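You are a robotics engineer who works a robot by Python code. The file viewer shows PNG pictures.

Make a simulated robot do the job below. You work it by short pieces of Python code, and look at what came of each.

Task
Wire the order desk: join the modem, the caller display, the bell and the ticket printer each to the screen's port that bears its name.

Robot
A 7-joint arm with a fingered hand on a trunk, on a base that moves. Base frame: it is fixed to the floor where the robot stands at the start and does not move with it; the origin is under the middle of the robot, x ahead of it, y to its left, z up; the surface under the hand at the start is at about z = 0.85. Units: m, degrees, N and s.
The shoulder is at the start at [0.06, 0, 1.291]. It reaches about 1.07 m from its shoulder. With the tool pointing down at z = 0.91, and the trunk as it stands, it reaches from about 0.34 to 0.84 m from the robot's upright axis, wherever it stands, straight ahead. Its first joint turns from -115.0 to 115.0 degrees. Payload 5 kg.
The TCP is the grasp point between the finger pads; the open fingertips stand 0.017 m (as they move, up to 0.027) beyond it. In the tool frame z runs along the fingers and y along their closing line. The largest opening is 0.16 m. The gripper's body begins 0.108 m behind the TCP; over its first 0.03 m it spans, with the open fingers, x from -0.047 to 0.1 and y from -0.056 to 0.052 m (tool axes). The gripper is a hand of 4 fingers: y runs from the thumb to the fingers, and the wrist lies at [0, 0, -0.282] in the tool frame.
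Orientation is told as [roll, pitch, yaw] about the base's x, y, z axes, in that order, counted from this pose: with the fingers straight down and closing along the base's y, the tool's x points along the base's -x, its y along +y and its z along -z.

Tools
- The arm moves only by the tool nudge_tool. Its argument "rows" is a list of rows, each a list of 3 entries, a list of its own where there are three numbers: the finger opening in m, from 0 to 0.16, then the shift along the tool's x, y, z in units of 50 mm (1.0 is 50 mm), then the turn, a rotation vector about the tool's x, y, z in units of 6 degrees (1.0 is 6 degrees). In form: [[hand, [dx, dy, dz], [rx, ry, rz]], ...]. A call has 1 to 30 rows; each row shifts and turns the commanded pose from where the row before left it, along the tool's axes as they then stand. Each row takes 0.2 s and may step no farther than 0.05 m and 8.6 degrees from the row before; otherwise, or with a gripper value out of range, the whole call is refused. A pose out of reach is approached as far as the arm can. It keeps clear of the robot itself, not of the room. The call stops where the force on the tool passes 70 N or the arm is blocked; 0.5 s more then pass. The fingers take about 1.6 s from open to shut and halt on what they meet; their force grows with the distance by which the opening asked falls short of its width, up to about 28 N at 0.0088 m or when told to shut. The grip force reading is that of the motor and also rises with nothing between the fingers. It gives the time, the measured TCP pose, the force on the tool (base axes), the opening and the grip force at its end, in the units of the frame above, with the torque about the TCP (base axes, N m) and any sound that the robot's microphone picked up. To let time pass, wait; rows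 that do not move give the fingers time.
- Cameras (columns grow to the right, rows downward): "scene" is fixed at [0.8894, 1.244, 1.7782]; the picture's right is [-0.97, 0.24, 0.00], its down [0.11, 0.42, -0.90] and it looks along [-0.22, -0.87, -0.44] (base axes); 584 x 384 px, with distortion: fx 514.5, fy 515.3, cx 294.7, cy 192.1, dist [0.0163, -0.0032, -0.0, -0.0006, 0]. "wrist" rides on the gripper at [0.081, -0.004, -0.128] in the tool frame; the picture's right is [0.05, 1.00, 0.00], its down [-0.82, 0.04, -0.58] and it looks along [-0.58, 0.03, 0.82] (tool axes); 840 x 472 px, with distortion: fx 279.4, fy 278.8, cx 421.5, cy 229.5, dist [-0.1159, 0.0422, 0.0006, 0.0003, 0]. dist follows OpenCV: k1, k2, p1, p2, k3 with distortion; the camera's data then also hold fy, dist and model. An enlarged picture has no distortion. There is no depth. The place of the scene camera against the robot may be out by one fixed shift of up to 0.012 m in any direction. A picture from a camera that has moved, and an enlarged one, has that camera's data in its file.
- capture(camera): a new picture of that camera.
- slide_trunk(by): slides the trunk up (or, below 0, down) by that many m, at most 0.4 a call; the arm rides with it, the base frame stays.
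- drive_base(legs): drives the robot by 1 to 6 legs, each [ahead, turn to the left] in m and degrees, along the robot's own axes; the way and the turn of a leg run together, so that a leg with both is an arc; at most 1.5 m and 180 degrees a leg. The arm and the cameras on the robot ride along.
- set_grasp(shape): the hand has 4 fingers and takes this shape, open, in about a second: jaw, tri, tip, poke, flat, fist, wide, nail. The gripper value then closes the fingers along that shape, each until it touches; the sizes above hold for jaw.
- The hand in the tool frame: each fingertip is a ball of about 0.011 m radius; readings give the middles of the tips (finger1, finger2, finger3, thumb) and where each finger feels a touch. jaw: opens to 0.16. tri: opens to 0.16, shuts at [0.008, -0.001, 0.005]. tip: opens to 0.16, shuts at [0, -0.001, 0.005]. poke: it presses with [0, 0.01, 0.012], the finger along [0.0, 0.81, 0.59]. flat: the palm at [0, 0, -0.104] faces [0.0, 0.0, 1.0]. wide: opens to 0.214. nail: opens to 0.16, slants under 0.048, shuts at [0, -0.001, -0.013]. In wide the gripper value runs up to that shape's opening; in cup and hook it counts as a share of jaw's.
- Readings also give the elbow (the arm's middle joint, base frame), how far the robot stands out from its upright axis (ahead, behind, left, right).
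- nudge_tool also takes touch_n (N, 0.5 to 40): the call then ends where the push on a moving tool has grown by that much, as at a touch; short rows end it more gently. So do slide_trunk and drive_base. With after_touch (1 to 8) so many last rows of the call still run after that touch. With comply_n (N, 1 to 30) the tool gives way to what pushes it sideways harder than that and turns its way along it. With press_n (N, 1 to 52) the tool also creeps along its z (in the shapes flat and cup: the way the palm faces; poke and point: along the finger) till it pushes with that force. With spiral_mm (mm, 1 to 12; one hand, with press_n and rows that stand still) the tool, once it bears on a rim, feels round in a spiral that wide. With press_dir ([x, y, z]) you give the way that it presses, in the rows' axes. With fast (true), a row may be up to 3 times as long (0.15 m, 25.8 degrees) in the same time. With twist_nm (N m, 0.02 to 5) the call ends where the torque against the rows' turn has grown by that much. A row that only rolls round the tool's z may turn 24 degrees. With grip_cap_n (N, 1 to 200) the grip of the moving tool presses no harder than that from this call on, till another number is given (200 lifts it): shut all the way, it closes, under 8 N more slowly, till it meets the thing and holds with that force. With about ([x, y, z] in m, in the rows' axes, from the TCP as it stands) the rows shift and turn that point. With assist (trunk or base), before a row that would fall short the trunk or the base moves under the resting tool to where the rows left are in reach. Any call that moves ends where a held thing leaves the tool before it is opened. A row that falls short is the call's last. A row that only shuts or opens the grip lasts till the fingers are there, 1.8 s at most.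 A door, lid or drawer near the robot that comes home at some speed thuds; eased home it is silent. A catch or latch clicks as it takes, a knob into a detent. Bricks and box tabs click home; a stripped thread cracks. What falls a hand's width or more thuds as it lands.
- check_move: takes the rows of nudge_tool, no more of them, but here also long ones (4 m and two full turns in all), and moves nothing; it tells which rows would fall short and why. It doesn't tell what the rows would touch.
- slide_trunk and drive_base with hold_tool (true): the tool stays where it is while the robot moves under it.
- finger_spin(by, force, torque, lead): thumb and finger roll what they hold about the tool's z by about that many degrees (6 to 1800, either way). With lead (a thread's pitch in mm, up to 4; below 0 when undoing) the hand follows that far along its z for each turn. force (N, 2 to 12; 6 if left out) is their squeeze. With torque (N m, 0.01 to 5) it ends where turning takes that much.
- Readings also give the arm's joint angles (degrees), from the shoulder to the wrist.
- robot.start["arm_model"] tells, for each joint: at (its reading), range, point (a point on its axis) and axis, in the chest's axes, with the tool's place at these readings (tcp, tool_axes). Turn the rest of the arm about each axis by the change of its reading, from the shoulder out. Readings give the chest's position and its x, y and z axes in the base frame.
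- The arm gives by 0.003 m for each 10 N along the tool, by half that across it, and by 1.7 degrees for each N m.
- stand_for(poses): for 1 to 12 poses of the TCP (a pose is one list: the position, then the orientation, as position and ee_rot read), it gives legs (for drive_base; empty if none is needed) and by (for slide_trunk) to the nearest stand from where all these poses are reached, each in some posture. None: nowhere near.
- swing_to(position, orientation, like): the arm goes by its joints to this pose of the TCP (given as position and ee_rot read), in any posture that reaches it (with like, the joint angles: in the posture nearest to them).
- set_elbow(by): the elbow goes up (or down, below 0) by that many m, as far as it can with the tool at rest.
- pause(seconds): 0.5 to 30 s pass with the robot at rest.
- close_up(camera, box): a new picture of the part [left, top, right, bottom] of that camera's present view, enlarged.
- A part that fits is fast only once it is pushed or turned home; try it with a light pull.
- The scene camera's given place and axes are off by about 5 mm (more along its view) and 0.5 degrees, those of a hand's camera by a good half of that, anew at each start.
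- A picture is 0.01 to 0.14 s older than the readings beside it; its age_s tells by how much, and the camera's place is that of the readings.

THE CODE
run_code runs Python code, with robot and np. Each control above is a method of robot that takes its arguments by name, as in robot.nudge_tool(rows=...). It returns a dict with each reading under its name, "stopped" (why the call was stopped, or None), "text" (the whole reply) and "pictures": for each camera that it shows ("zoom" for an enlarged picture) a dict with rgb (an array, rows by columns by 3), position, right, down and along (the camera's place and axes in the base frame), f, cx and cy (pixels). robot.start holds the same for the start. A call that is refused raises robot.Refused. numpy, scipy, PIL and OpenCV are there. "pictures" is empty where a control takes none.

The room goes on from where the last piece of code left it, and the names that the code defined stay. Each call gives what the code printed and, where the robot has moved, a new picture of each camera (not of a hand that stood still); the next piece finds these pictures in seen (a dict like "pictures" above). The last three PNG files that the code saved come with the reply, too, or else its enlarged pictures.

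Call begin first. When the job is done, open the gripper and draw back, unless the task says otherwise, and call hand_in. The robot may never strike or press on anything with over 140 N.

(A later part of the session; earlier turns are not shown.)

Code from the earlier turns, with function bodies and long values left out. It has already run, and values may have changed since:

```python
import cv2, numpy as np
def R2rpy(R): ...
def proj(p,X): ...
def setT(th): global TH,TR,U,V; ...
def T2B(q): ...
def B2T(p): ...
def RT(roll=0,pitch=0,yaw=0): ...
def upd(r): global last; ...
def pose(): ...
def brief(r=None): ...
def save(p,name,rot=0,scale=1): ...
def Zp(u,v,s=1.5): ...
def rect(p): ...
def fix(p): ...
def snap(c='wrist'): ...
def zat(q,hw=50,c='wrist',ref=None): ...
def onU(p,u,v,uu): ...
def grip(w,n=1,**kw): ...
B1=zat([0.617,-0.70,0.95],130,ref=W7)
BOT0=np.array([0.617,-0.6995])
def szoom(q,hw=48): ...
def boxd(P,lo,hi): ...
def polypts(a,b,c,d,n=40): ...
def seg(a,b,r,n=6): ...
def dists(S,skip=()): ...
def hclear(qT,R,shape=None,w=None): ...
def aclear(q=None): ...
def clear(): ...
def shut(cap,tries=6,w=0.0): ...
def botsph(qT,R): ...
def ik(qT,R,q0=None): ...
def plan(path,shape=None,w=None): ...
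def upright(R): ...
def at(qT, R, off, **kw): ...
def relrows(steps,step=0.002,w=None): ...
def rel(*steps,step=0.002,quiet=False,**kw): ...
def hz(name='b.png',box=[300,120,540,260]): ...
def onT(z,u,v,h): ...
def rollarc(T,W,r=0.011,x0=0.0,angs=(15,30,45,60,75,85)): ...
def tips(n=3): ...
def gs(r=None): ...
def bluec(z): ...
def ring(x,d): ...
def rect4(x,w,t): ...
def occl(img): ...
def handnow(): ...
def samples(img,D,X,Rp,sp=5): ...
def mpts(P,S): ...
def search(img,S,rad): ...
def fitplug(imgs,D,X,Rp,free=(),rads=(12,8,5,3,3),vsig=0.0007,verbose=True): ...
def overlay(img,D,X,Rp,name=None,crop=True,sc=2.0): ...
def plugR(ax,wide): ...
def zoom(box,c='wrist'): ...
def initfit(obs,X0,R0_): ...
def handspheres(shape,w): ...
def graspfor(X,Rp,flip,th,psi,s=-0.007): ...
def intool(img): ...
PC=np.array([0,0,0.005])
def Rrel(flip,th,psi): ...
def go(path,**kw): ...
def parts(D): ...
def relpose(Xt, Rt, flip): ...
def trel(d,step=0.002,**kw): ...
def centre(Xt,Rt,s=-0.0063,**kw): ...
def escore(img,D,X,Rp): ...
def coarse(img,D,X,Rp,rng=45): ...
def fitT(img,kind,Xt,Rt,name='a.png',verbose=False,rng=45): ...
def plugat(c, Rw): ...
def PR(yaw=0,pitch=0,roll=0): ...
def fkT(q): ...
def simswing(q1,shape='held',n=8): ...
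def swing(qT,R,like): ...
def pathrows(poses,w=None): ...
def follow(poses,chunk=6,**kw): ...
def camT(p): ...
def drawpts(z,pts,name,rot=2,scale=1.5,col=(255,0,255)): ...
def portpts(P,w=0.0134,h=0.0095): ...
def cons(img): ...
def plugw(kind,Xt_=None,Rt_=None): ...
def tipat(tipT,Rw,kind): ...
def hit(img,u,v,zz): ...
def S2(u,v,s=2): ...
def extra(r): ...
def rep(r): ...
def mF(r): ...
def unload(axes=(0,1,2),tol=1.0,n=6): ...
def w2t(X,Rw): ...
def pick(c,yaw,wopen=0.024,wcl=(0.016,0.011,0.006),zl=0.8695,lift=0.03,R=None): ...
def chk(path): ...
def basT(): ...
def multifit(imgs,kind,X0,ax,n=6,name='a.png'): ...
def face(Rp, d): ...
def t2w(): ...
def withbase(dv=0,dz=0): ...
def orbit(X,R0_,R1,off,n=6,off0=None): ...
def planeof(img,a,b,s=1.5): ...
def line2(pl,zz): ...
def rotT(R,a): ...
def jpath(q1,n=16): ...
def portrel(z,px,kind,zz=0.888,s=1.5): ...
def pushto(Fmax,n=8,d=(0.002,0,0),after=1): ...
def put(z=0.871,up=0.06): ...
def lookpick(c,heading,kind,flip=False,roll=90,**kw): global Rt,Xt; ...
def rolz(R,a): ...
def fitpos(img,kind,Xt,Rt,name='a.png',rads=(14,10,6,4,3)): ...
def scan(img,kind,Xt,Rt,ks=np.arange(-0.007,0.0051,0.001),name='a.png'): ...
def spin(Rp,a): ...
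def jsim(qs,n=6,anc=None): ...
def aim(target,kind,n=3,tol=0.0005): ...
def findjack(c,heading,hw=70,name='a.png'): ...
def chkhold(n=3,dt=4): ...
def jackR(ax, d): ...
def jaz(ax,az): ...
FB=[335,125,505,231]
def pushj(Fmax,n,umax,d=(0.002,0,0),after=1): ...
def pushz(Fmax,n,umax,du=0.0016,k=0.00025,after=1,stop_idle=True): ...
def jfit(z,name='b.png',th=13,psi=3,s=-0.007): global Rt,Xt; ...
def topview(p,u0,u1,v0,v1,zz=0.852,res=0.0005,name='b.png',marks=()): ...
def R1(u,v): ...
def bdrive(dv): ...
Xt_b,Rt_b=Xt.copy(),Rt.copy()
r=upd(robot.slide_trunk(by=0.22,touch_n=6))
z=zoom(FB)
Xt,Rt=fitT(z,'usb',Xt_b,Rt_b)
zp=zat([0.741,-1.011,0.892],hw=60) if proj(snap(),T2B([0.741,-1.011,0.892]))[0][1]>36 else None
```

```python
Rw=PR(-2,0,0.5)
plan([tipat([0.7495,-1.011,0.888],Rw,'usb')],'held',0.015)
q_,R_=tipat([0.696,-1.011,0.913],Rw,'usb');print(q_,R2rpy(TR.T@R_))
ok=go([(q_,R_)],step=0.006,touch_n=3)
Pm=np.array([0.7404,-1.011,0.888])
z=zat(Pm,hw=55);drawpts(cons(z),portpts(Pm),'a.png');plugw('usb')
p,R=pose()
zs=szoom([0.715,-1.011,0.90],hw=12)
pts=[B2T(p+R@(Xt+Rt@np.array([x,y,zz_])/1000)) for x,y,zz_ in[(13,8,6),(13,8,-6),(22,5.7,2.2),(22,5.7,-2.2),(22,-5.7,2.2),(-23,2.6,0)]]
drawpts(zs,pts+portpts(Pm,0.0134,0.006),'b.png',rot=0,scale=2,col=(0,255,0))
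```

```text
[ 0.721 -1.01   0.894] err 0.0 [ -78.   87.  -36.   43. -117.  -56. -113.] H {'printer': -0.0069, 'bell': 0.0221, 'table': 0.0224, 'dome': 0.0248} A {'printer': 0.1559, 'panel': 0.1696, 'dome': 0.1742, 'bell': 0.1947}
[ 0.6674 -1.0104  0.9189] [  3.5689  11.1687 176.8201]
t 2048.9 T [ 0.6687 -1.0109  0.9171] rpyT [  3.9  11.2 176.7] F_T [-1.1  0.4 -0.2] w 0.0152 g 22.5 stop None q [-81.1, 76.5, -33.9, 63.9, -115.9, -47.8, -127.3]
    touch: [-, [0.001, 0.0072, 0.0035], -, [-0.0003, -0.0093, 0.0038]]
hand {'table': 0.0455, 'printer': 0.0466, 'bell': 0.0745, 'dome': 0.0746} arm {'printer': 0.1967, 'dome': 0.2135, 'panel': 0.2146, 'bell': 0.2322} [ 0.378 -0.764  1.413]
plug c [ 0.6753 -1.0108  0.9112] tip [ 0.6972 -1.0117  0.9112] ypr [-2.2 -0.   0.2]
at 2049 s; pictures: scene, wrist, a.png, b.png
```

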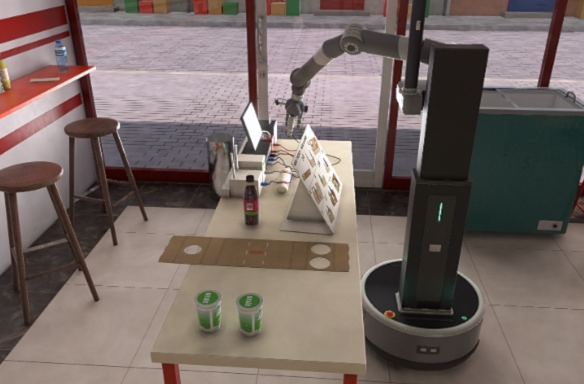

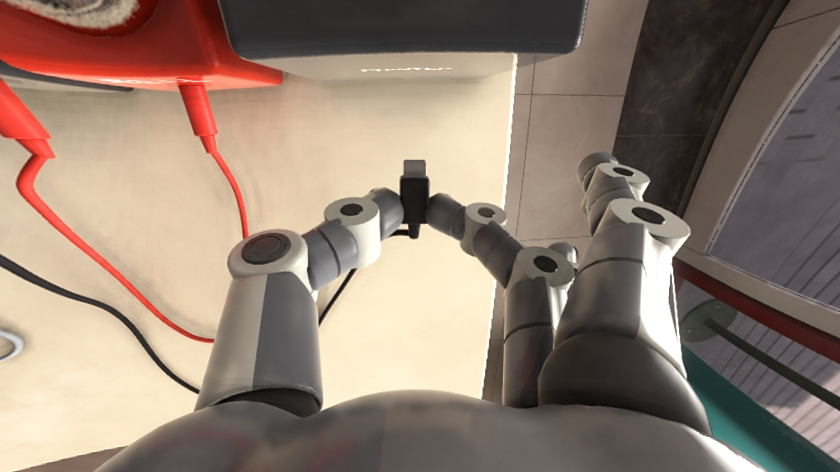

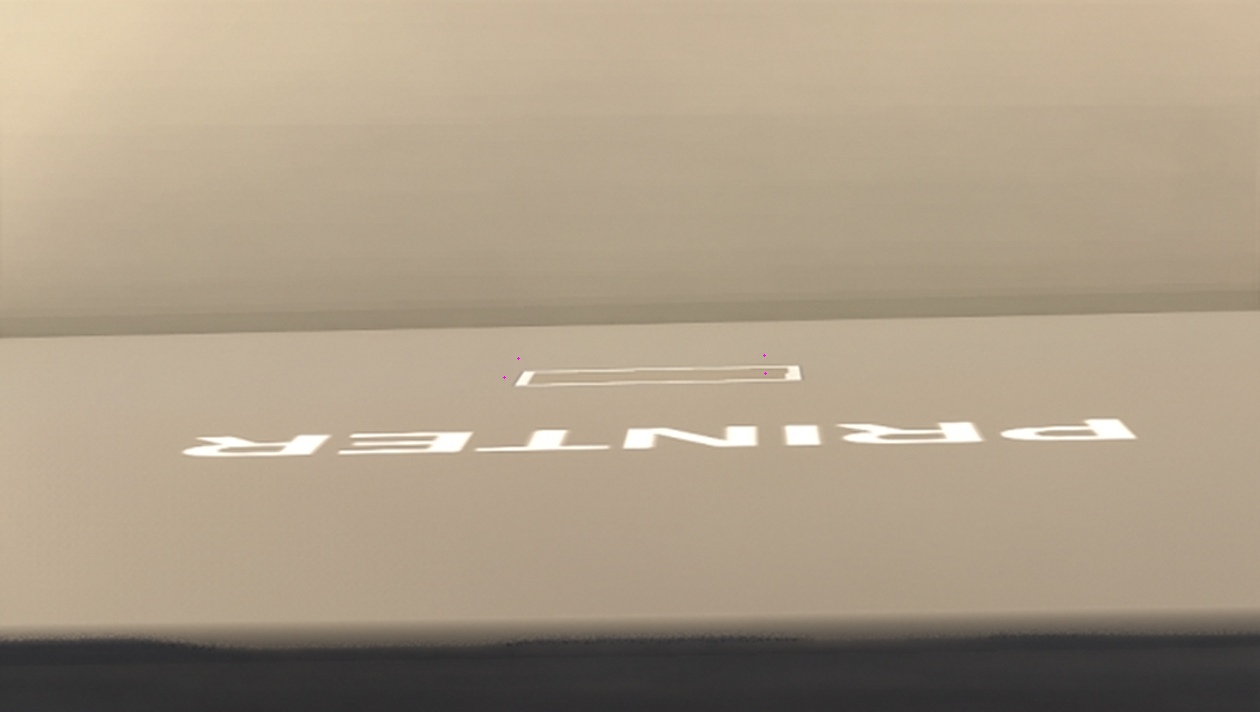

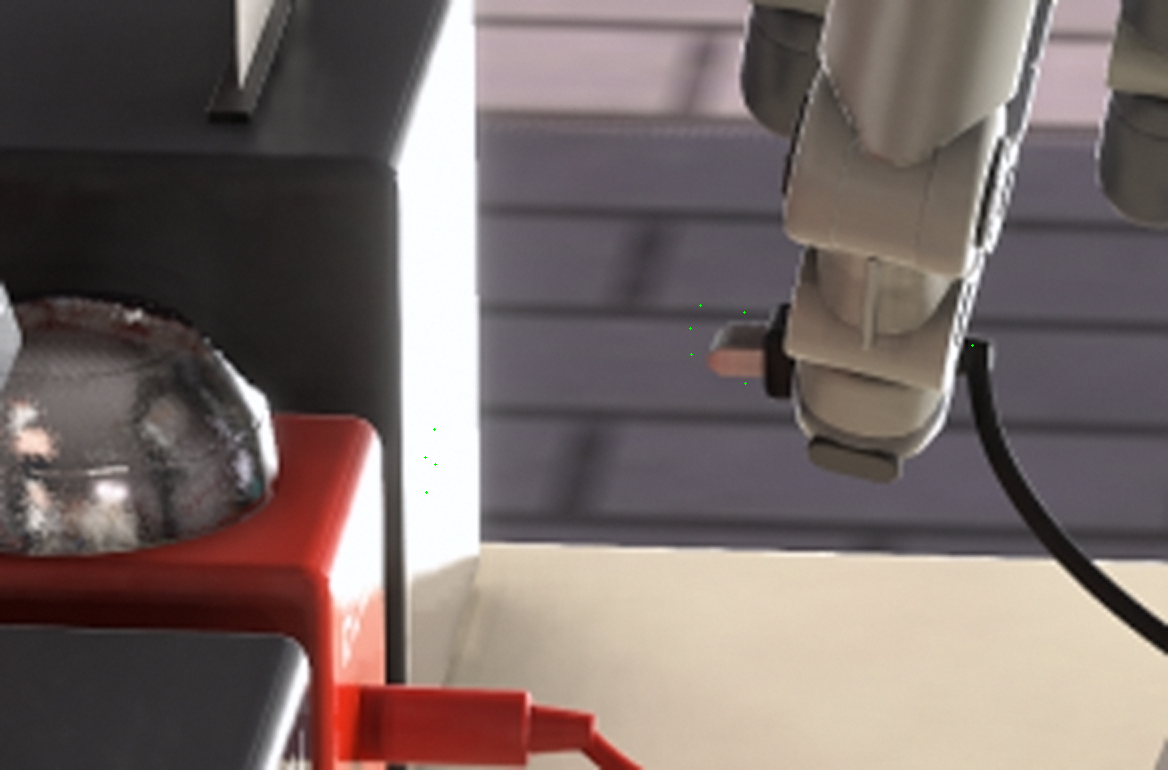

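```python
Pm=hit(cons(z),*Zp(659.5,376),0.888);print(Pm)
Rw=PR(-5,-2,0.8)
plan([tipat(Pm+[0.009,0,0.002],Rw,'usb')],'held',0.015)
q_,R_=tipat(Pm+[-0.012,0,0.002],Rw,'usb');print(q_,R2rpy(TR.T@R_))
ok=go([(q_,R_)],step=0.004,touch_n=2)
aim(Pm+[-0.004,0,0.002],'usb')
p,R=pose()
zs=szoom([0.722,-0.97,0.888],hw=12)
pts=[B2T(p+R@(Xt+Rt@np.array([x,y,zz_])/1000)) for x,y,zz_ in[(13,8,6),(13,8,-6),(22,5.7,2.2),(22,5.7,-2.2),(22,-5.7,2.2),(-23,2.6,0)]]
el=np.radians(22.5)
pts+=[[u,-0.8927+s*0.006*np.sin(el),0.888-s*0.006*np.cos(el)] for u in(0.739,0.7135) for s in(-1,1)]
drawpts(zs,pts+portpts(Pm,0.0134,0.006),'b.png',rot=0,scale=2,col=(0,255,0))
```

```text
[ 0.7409 -1.0099  0.888 ]
[ 0.721 -1.008  0.895] err 0.0 [ -79.   85.  -35.   47. -116.  -52. -115.] H {'printer': -0.0018, 'bell': 0.0201, 'dome': 0.0218, 'table': 0.0235} A {'printer': 0.158, 'panel': 0.1726, 'dome': 0.1749, 'bell': 0.1952}
[ 0.7002 -1.0077  0.8949] [  3.2188  13.1619 173.7515]
t 2051.3 T [ 0.7    -1.0083  0.8947] rpyT [  2.8  13.2 174. ] F_T [ 0.4 -0.1 -0.3] w 0.0152 g 22.9 stop None q [-79.7, 81.8, -33.8, 55.0, -115.4, -48.7, -121.0]
    touch: [-, [-0.0005, 0.0075, 0.0033], -, [0.0, -0.0087, 0.0033]]
hand {'printer': 0.0189, 'table': 0.0234, 'bell': 0.0387, 'dome': 0.0419} arm {'printer': 0.1659, 'dome': 0.1834, 'panel': 0.1899, 'bell': 0.2024} [ 0.38  -0.774  1.377]
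plug c [ 0.7151 -1.0079  0.8896] tip [ 0.737  -1.0097  0.8904] ypr [-4.7 -2.   1.2]
at 2054 s; pictures: scene, wrist, b.png
```

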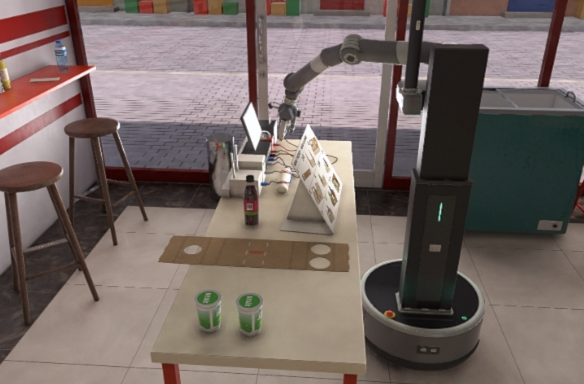

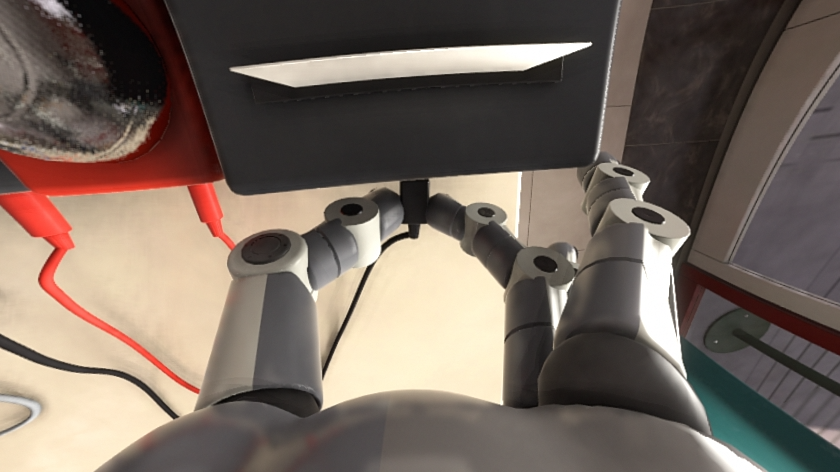

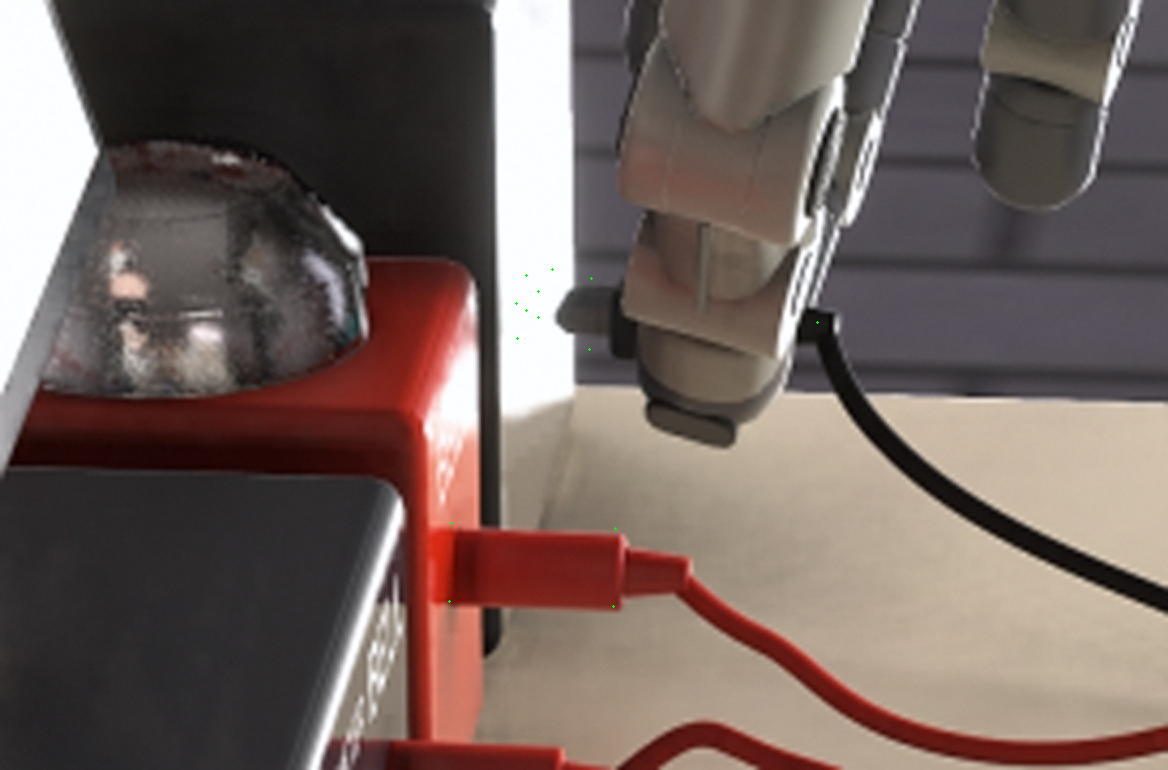

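```python
sn=pushz(7,8,0.718,du=0.0015)
plugw('usb')
zs=szoom([0.722,-0.97,0.888],hw=12);save(zs,'b.png',scale=2)
```

```text
[ 0.7092 -1.0083  0.8945] F [-0.2 -0.2  0.3] gap 31.2 ['-', 'T', '-', 'T'] []
[ 0.7103 -1.0083  0.8948] F [-0.2  0.1  0.2] gap 31.2 ['-', 'T', '-', 'T'] []
[ 0.7126 -1.008   0.8948] F [-1.5  0.4  0.1] gap 31.2 ['-', 'T', '-', 'T'] []
[ 0.7133 -1.0075  0.8934] F [-2.1  0.2  0.5] gap 31.2 ['-', 'T', '-', 'T'] []
[ 0.7136 -1.0073  0.8938] F [-4.9  1.   0.3] gap 31.2 ['-', 'T', '-', 'T'] []
[ 0.7158 -1.0071  0.8926] F [-7.5  2.4  0.7] gap 31.2 ['-', 'T', '-', 'T'] []
plug c [ 0.7226 -1.0072  0.8869] tip [ 0.7445 -1.009   0.8877] ypr [-4.8 -1.9  1.2]
at 2061 s; pictures: scene, wrist, b.png
```

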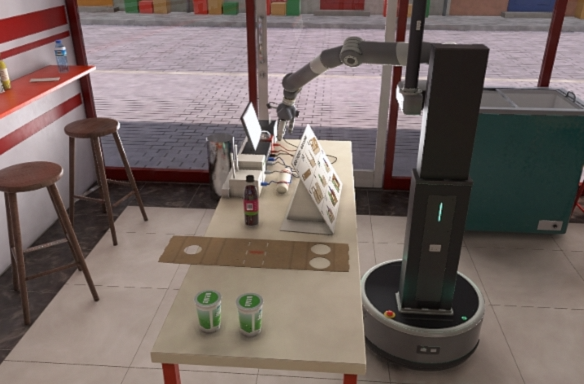

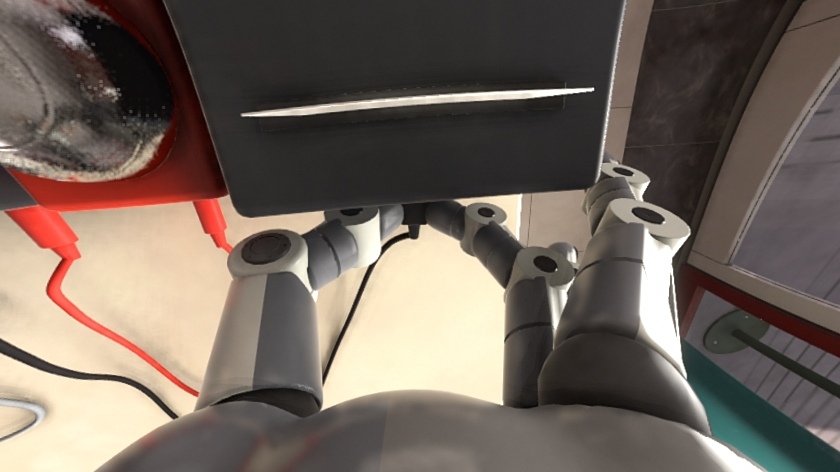

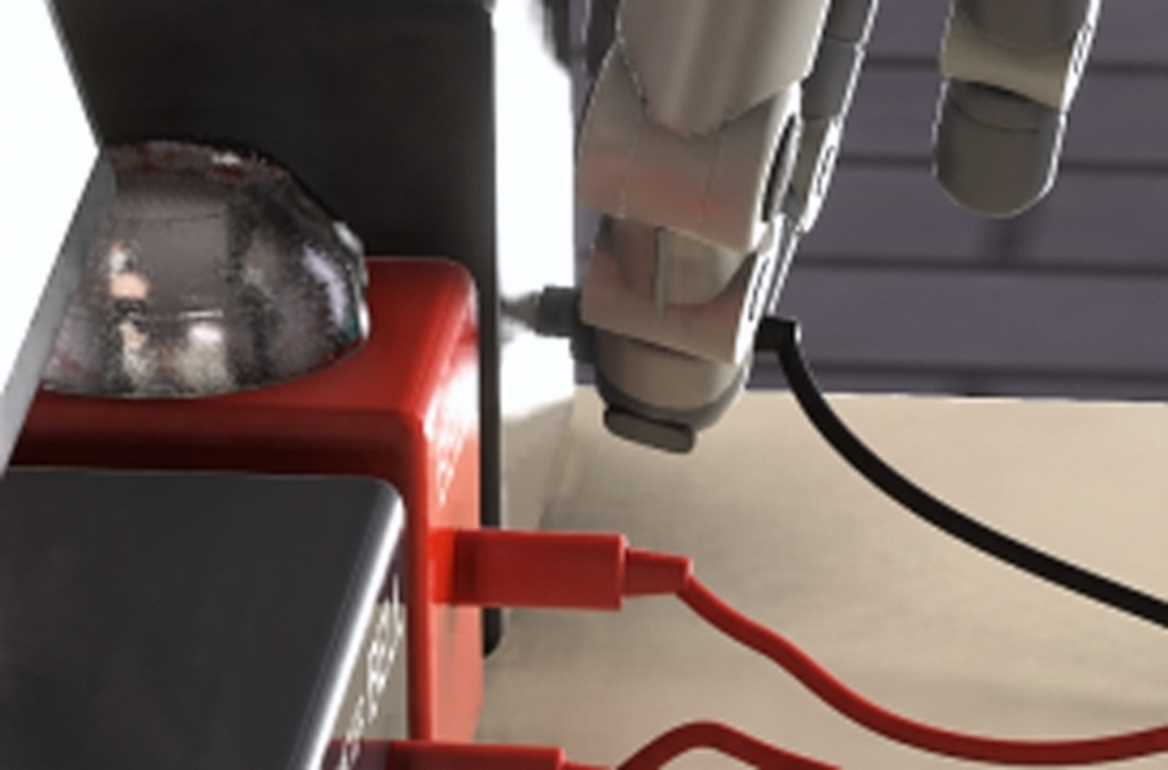

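```python
r=grip(0.004,3);print(r['gripper_force'])
rel([0,0.0005,0.0008],[0,0,0],step=0.001,quiet=True)
sn=pushz(20,13,0.725,du=0.0015)
print(sn)
zs=szoom([0.722,-0.97,0.888],hw=12);save(zs,'b.png',scale=2)
```

```text
27.7
[ 0.7167 -1.0067  0.894 ] F [-6.7  1.3  0. ] gap 31.2 ['-', 'T', '-', 'T'] []
[ 0.7168 -1.0074  0.8956] F [-8.   0.5  0. ] gap 31.2 ['-', 'T', '-', 'T'] []
[ 0.7166 -1.0074  0.8938] F [-9.5  1.5  0.4] gap 31.2 ['-', 'T', '-', 'T'] []
[ 0.7187 -1.0068  0.8929] F [-12.2   0.3   0.6] gap 31.2 ['-', 'T', '-', 'T'] []
[ 0.7215 -1.0074  0.8952] F [-9.6  0.4  0.1] gap 31.2 ['-', 'T', '-', 'T'] ['heard: snap']
[ 0.7216 -1.0075  0.8947] F [-11.4   0.4   1.1] gap 31.2 ['-', 'T', '-', 'T'] []
True
at 2068 s; pictures: scene, wrist, b.png
```

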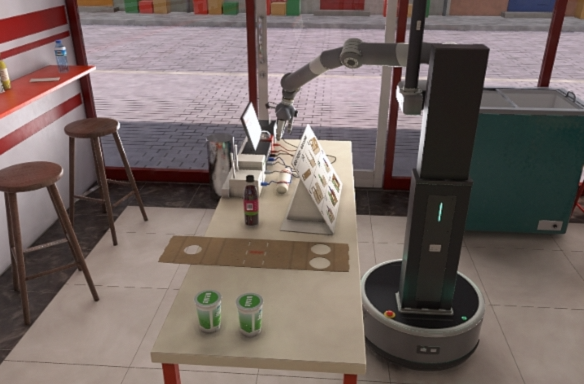

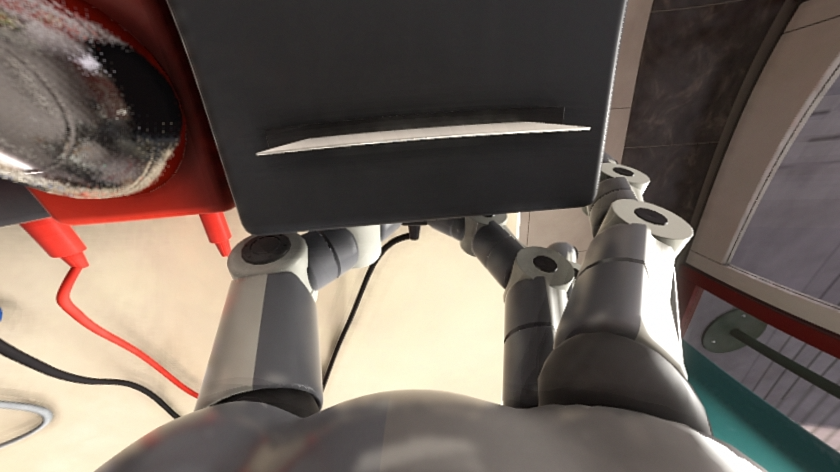

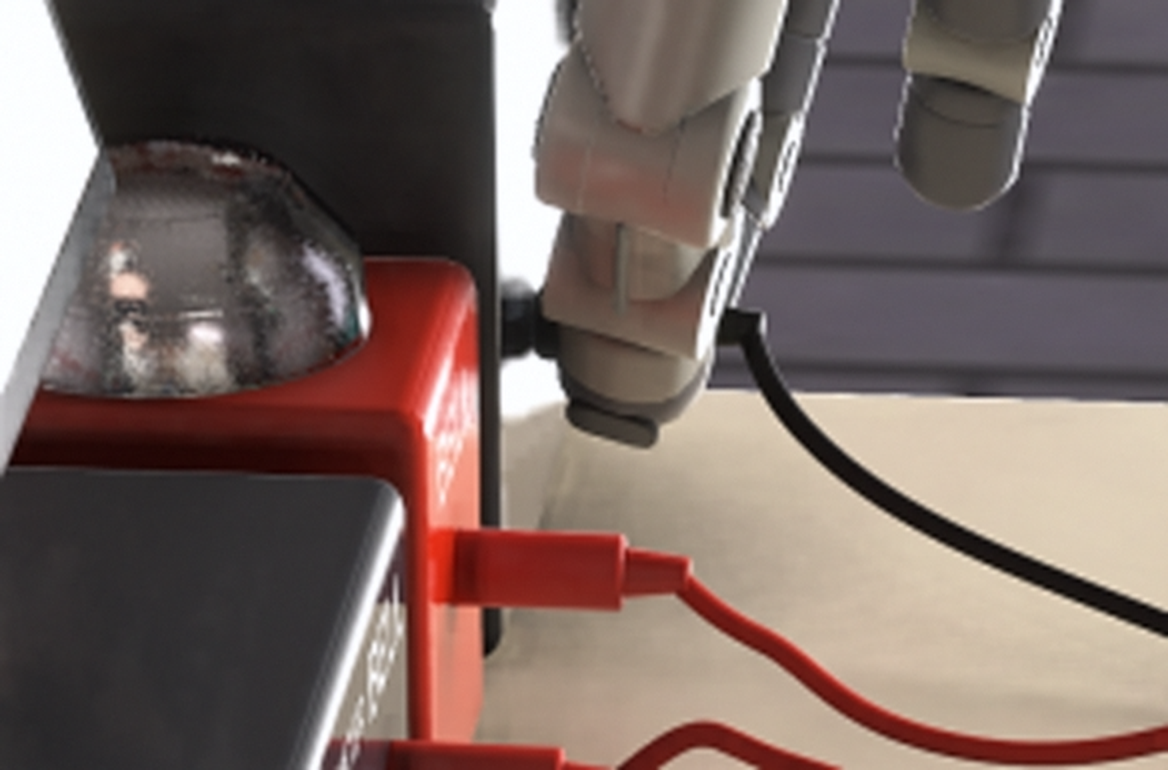

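```python
r=rel([0.0008,-0.001,0],[0.0008,-0.001,0],[0,0,0],[0,0,0],step=0.001);print(mF(r))
unload(axes=(0,2),tol=2.5)
for w_ in(0.012,0.017,0.021): r=grip(w_,2,grip_cap_n=200)
brief(r)
rel([-0.008,0,0.003],step=0.002,touch_n=4)
rel([-0.01,0,0.024],step=0.004,touch_n=4)
ok=go([([0.666,-1.01,0.96],RT(0,6,178))],step=0.01)
z=zat([0.727,-1.01,0.888],hw=60);save(z,'a.png',rot=2)
```

```text
t 2069.7 T [ 0.7217 -1.0077  0.8951] rpyT [  2.9  12.8 174.2] F_T [-13.1   2.4   1.3] w 0.0152 g 27.8 stop None q [-78.3, 85.8, -35.2, 45.4, -116.6, -53.7, -113.7]
    touch: [-, [-0.0005, 0.0071, 0.0054], -, [-0.0001, -0.0089, 0.0029]]
[-12.9288   2.8444   0.65  ]
F [-12.9   3.    0.3]
F [-6.7  1.3  0.5]
F [-4.4  0.7  0.8]
F [-2.3  0.  -1.1]
t 2077.0 T [ 0.722  -1.0083  0.8949] rpyT [  2.9  13.3 174. ] F_T [-0.5 -0.7  0.4] w 0.0195 g 0.0 stop None q [-78.6, 85.2, -35.0, 46.8, -116.3, -52.6, -114.8]
t 2078.5 T [ 0.7144 -1.0081  0.8981] rpyT [  2.8  13.3 173.9] F_T [ 0.5 -0.7 -1. ] w 0.0194 g 0.0 stop None q [-79.1, 83.7, -34.6, 50.0, -115.9, -51.3, -117.0]
t 2080.3 T [ 0.7045 -1.0088  0.9232] rpyT [  2.8  13.3 174. ] F_T [ 0.4 -0.3  1. ] w 0.0194 g 0.1 stop None q [-80.2, 79.2, -34.5, 56.1, -115.7, -50.6, -119.9]
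t 2082.0 T [ 0.6665 -1.0083  0.9582] rpyT [  0.1   5.9 177.8] F_T [-0.5  0.3  0.1] w 0.0194 g 0.0 stop None q [-78.8, 75.2, -34.5, 57.5, -118.0, -62.5, -118.5]
hand {'printer': 0.0477, 'dome': 0.0847, 'bell': 0.0867, 'table': 0.0882} arm {'panel': 0.2254, 'printer': 0.2296, 'dome': 0.2501, 'bell': 0.2703} [ 0.374 -0.78   1.422]
at 2082 s; pictures: scene, wrist, a.png
```

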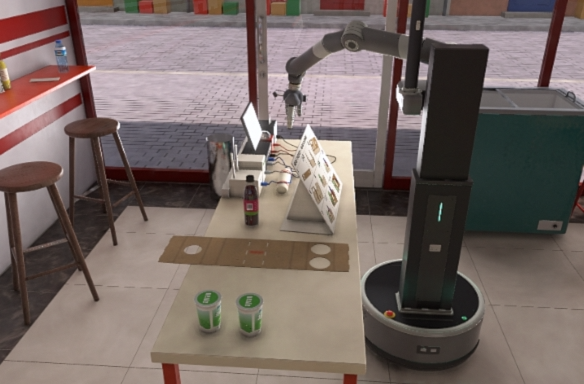

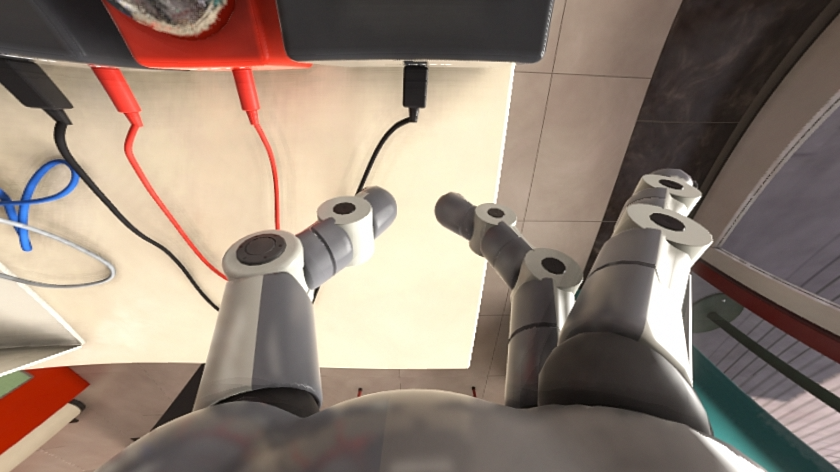

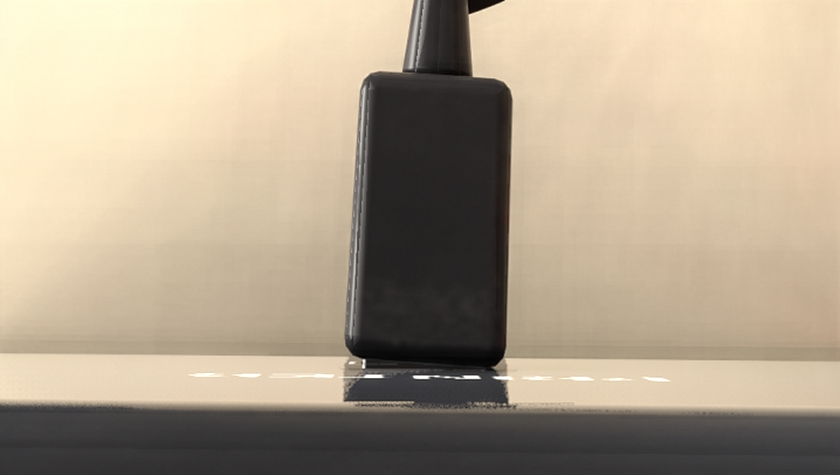

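```python
Xt,Rt=fitT(z,'usb',*w2t(T2B([0.727,-1.009,0.888]),PR(-3,0,0)));plugw('usb')
c=cons(z)
rear=hit(c,*Zp(437,75,s=1),0.891);print(rear,hit(c,*Zp(425,360,s=1),0.891))
Rb=RT(3,11.5,177.5);tg=np.array([0.7015,rear[1]-0.0007,0.888])-TR.T@Rb@PC;print(tg)
ok=go([(tg+[-0.003,0,0.03],Rb)],step=0.008)
ok=go([(tg,Rb)],step=0.003,touch_n=2.5)
for w_ in(0.014,0.010,0.0075): r=grip(w_,2)
brief(r)
z=zoom([335,122,505,218]);save(z,'a.png',rot=2)
```

```text
score 0.82 plug c [ 0.728  -1.007   0.8886] tip [ 0.7499 -1.0081  0.8875] ypr [-2.7  2.9  1.3]
[ 0.715  -1.0064  0.891 ] [ 0.7409 -1.0076  0.891 ]
[ 0.7005 -1.0068  0.8929]
t 2083.6 T [ 0.6974 -1.0094  0.9231] rpyT [  3.1  11.4 177.6] F_T [-0.8  0.9 -0.3] w 0.0194 g 0.1 stop None q [-79.7, 79.0, -34.2, 55.9, -116.6, -52.8, -122.2]
hand {'printer': 0.02, 'dome': 0.0505, 'bell': 0.0509, 'table': 0.0516} arm {'printer': 0.1924, 'panel': 0.1988, 'dome': 0.2101, 'bell': 0.2302} [ 0.379 -0.774  1.397]
t 2086.1 T [ 0.7005 -1.0057  0.8937] rpyT [  3.1  11.4 177.6] F_T [-0.2 -0.3  0.2] w 0.0194 g 0.0 stop None q [-79.2, 82.7, -33.9, 52.6, -116.4, -51.6, -121.6]
hand {'printer': 0.0125, 'table': 0.0222, 'bell': 0.0392, 'dome': 0.0425} arm {'printer': 0.1635, 'dome': 0.1814, 'panel': 0.1855, 'bell': 0.2008} [ 0.38  -0.778  1.372]
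t 2088.9 T [ 0.7005 -1.0055  0.8942] rpyT [  3.1  11.5 177.6] F_T [ 0.1 -0.1  0.6] w 0.008 g 0.1 stop None q [-79.2, 82.6, -33.8, 52.7, -116.4, -51.6, -121.6]
at 2089 s; pictures: scene, wrist, a.png
```

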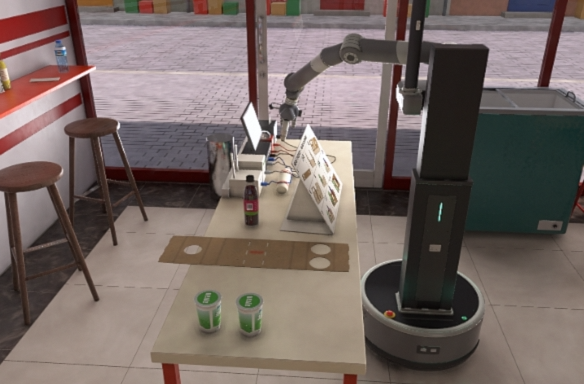

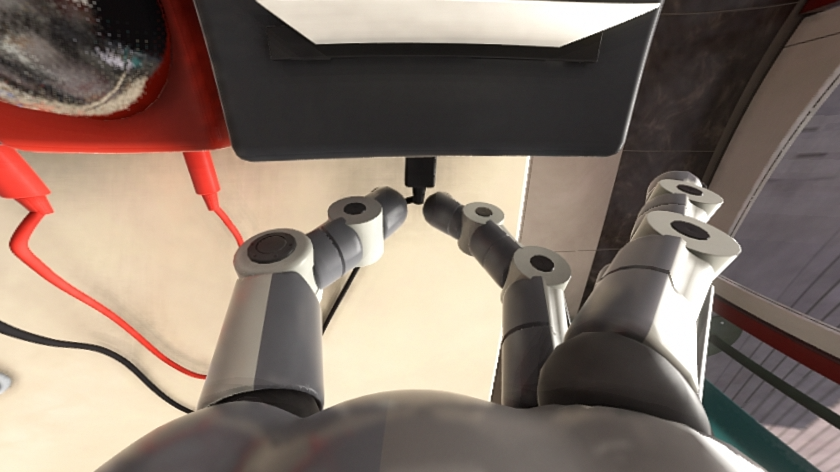

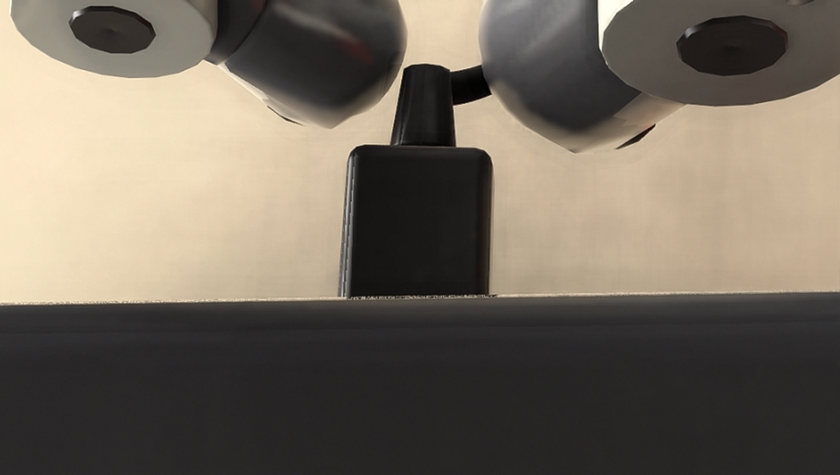

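```python
rel([0,-0.0028,0],[0,0,0],[0,0,0],step=0.001)
z=zoom([335,122,505,218]);save(z,'b.png',rot=2)
sn=pushz(14,14,0.712,du=0.0015)
z=zoom([335,122,505,218]);save(z,'a.png',rot=2)
```

```text
t 2090.0 T [ 0.6997 -1.0071  0.893 ] rpyT [  3.1  11.5 177.6] F_T [-0.5  0.2  0.4] w 0.0079 g 0.1 stop None q [-78.9, 82.9, -33.9, 52.2, -116.4, -51.8, -121.6]
[ 0.6997 -1.0072  0.893 ] F [-0.1 -0.1 -0.3] gap 31.0 [] []
[ 0.7007 -1.0082  0.8933] F [-0.1  0.1 -0.1] gap 31.0 [] []
[ 0.7042 -1.0077  0.8937] F [ 0.1  0.3 -0.3] gap 31.0 [] []
[ 0.7052 -1.0066  0.8942] F [-0.7  0.3  0.2] gap 30.3 [] []
[ 0.7049 -1.0079  0.8935] F [-0.9  0.4 -0.2] gap 30.3 ['-', '-', '-', 'T'] []
[ 0.7068 -1.0087  0.8931] F [-2.1  0.1  0.2] gap 31.0 ['-', 'T', '-', 'T'] []
[ 0.7073 -1.0087  0.8936] F [-3.1  0.  -0.4] gap 32.4 ['-', 'T', '-', 'T'] []
[ 0.7094 -1.0081  0.8932] F [-5.5 -0.4 -0. ] gap 32.5 ['-', 'T', '-', 'T'] []
[ 0.7097 -1.0085  0.8932] F [-8.5  0.2  0. ] gap 32.5 ['-', 'T', '-', 'T'] []
[ 0.7099 -1.0103  0.8933] F [-9.5  0.3  0.6] gap 32.1 ['-', 'T', '-', 'T'] []
[ 0.7104 -1.0105  0.8931] F [-13.1   0.7   0. ] gap 32.7 ['-', 'T', '-', 'T'] []
[ 0.7093 -1.0089  0.8929] F [-13.8   0.8   0.8] gap 32.7 ['-', 'T', '-', 'T'] []
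[ 0.7099 -1.0092  0.8932] F [-16.8   0.7  -0.7] gap 32.7 ['-', 'T', '-', 'T'] []
at 2105 s; pictures: scene, wrist, b.png, a.png
```

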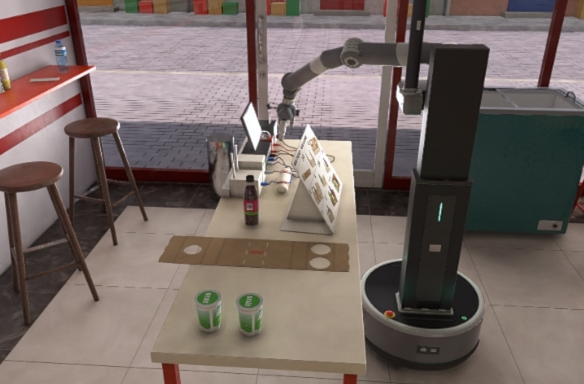

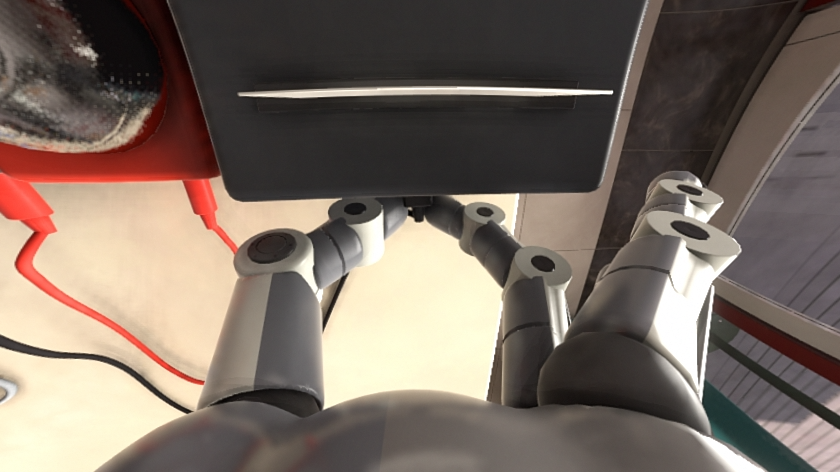

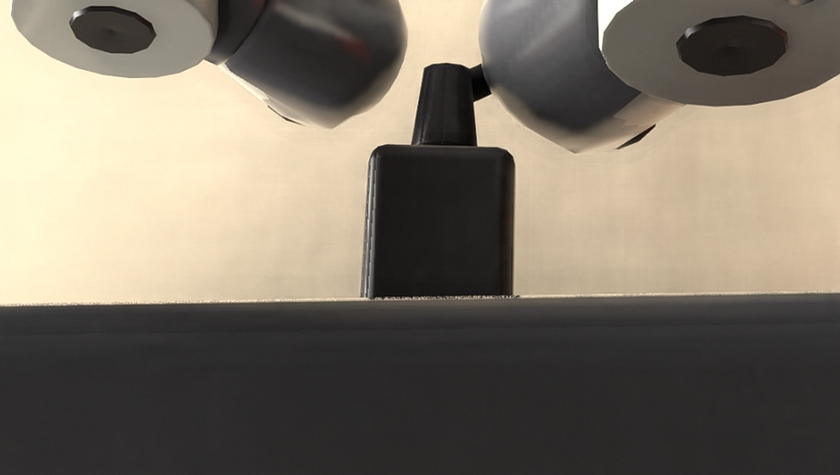

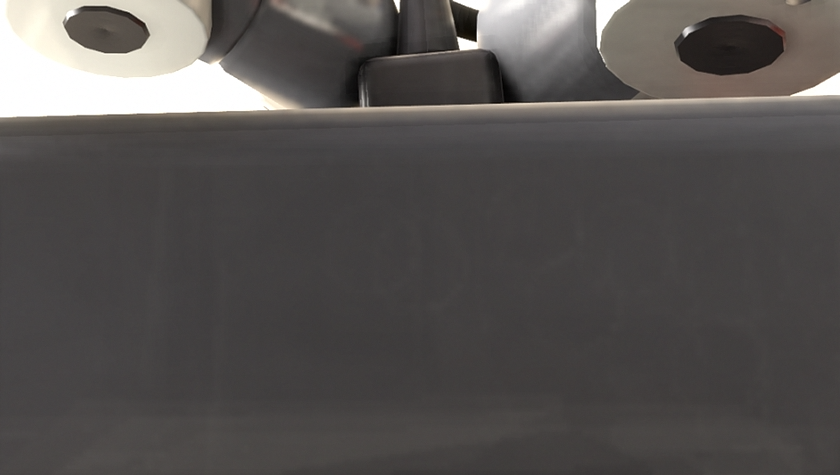

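```python
rel([-0.004,0,0],[-0.004,0,0],[-0.004,0,0],step=0.002)
for w_ in(0.012,0.018): r=grip(w_,2,grip_cap_n=200)
rel([-0.004,0,0.028],step=0.004,touch_n=4)
ok=go([([0.668,-1.01,0.96],RT(0,6,178))],step=0.01)
z=zat([0.727,-1.01,0.888],hw=60);save(z,'a.png',rot=2)
Xt,Rt=fitT(z,'usb',*w2t(T2B([0.728,-1.009,0.888]),PR(0,0,0)),name=None);plugw('usb')
```

```text
t 2106.8 T [ 0.7047 -1.0083  0.8945] rpyT [  3.   11.4 177.6] F_T [0.  0.  0.4] w 0.0071 g 0.0 stop None q [-78.5, 83.7, -34.2, 49.7, -116.7, -53.2, -119.7]
    touch: [-, [0.0041, 0.0055, 0.006], -, [0.006, -0.008, 0.0062]]
t 2110.7 T [ 0.7031 -1.007   0.923 ] rpyT [  3.   11.5 177.7] F_T [-0.7 -0.1  0.3] w 0.0191 g 0.1 stop None q [-79.6, 79.8, -34.4, 54.1, -116.7, -53.4, -121.0]
t 2112.3 T [ 0.6665 -1.0113  0.9607] rpyT [  0.2   6.2 178. ] F_T [-0.1  0.4 -0.6] w 0.0191 g 0.1 stop None q [-78.7, 74.9, -34.5, 57.8, -117.9, -62.2, -119.3]
hand {'printer': 0.0499, 'dome': 0.0871, 'bell': 0.0892, 'table': 0.0907} arm {'panel': 0.2303, 'printer': 0.2337, 'dome': 0.2547, 'bell': 0.2749} [ 0.372 -0.781  1.425]
score 0.79 plug c [ 0.7284 -1.0095  0.8903] tip [ 0.7503 -1.0093  0.8889] ypr [0.6 3.6 1.6]
at 2112 s; pictures: scene, wrist, a.png
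```

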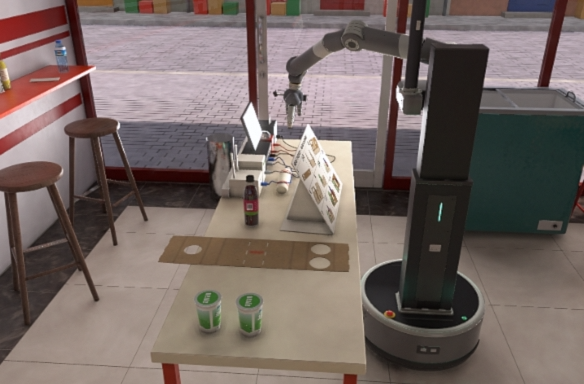

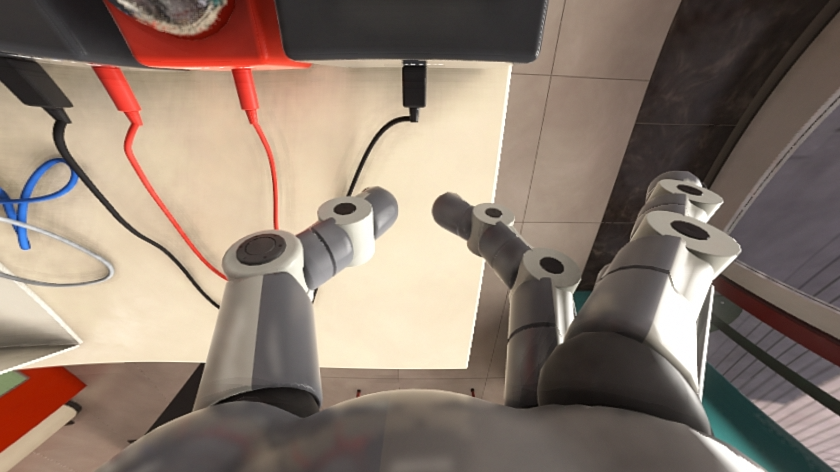

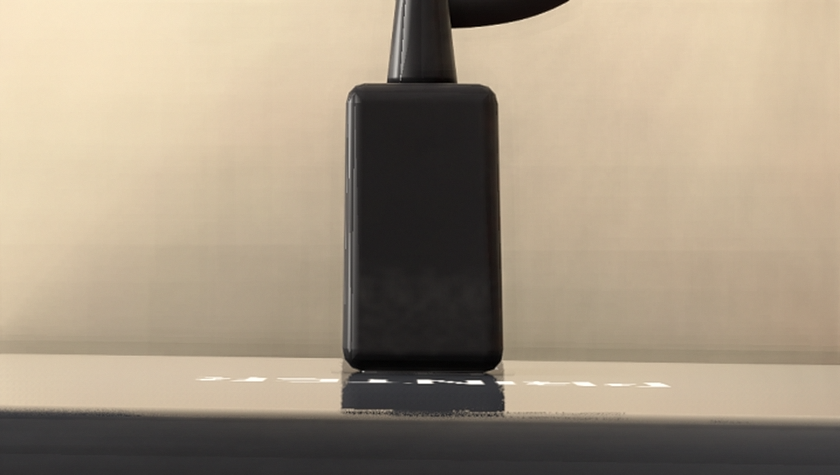

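```python
ok=go([([0.62,-0.90,1.08],RT(0,5,178)),([0.63,-0.76,1.16],RT(0,0,178))],step=0.025)
p=snap();im=topview(cons(p),0.34,0.78,-1.10,-0.45,res=0.0006,name='b.png',marks=[(0.617,-0.6995,0.0275)])
print(BOT0 if 'BOT0' in globals() else None)
save(B1,'c.png')
```

```text
t 2114.3 T [ 0.6207 -0.8999  1.0818] rpyT [ -0.3   4.8 177.6] F_T [ 0.  -1.   0.3] w 0.0191 g 0.1 stop None q [-94.4, 53.9, -38.4, 83.8, -121.8, -60.9, -117.3]
hand {'printer': 0.1409, 'dome': 0.1606, 'panel': 0.1688, 'bell': 0.1756} arm {'panel': 0.2908, 'sign': 0.3636, 'printer': 0.3637, 'dome': 0.369} [ 0.333 -0.684  1.559]
t 2116.1 T [ 0.6299 -0.7614  1.1582] rpyT [  0.3   0.1 178.2] F_T [-0.   0.1 -0.6] w 0.0191 g 0.1 stop None q [-105.5, 45.8, -35.3, 82.7, -132.1, -71.0, -93.4]
hand {'sign': 0.1763, 'panel': 0.1789, 'dome': 0.2088, 'printer': 0.2212} arm {'sign': 0.328, 'panel': 0.3282, 'dome': 0.4456, 'caller': 0.4589} [ 0.296 -0.624  1.604]
[ 0.617  -0.6995]
at 2116 s; pictures: scene, wrist, b.png, c.png
```

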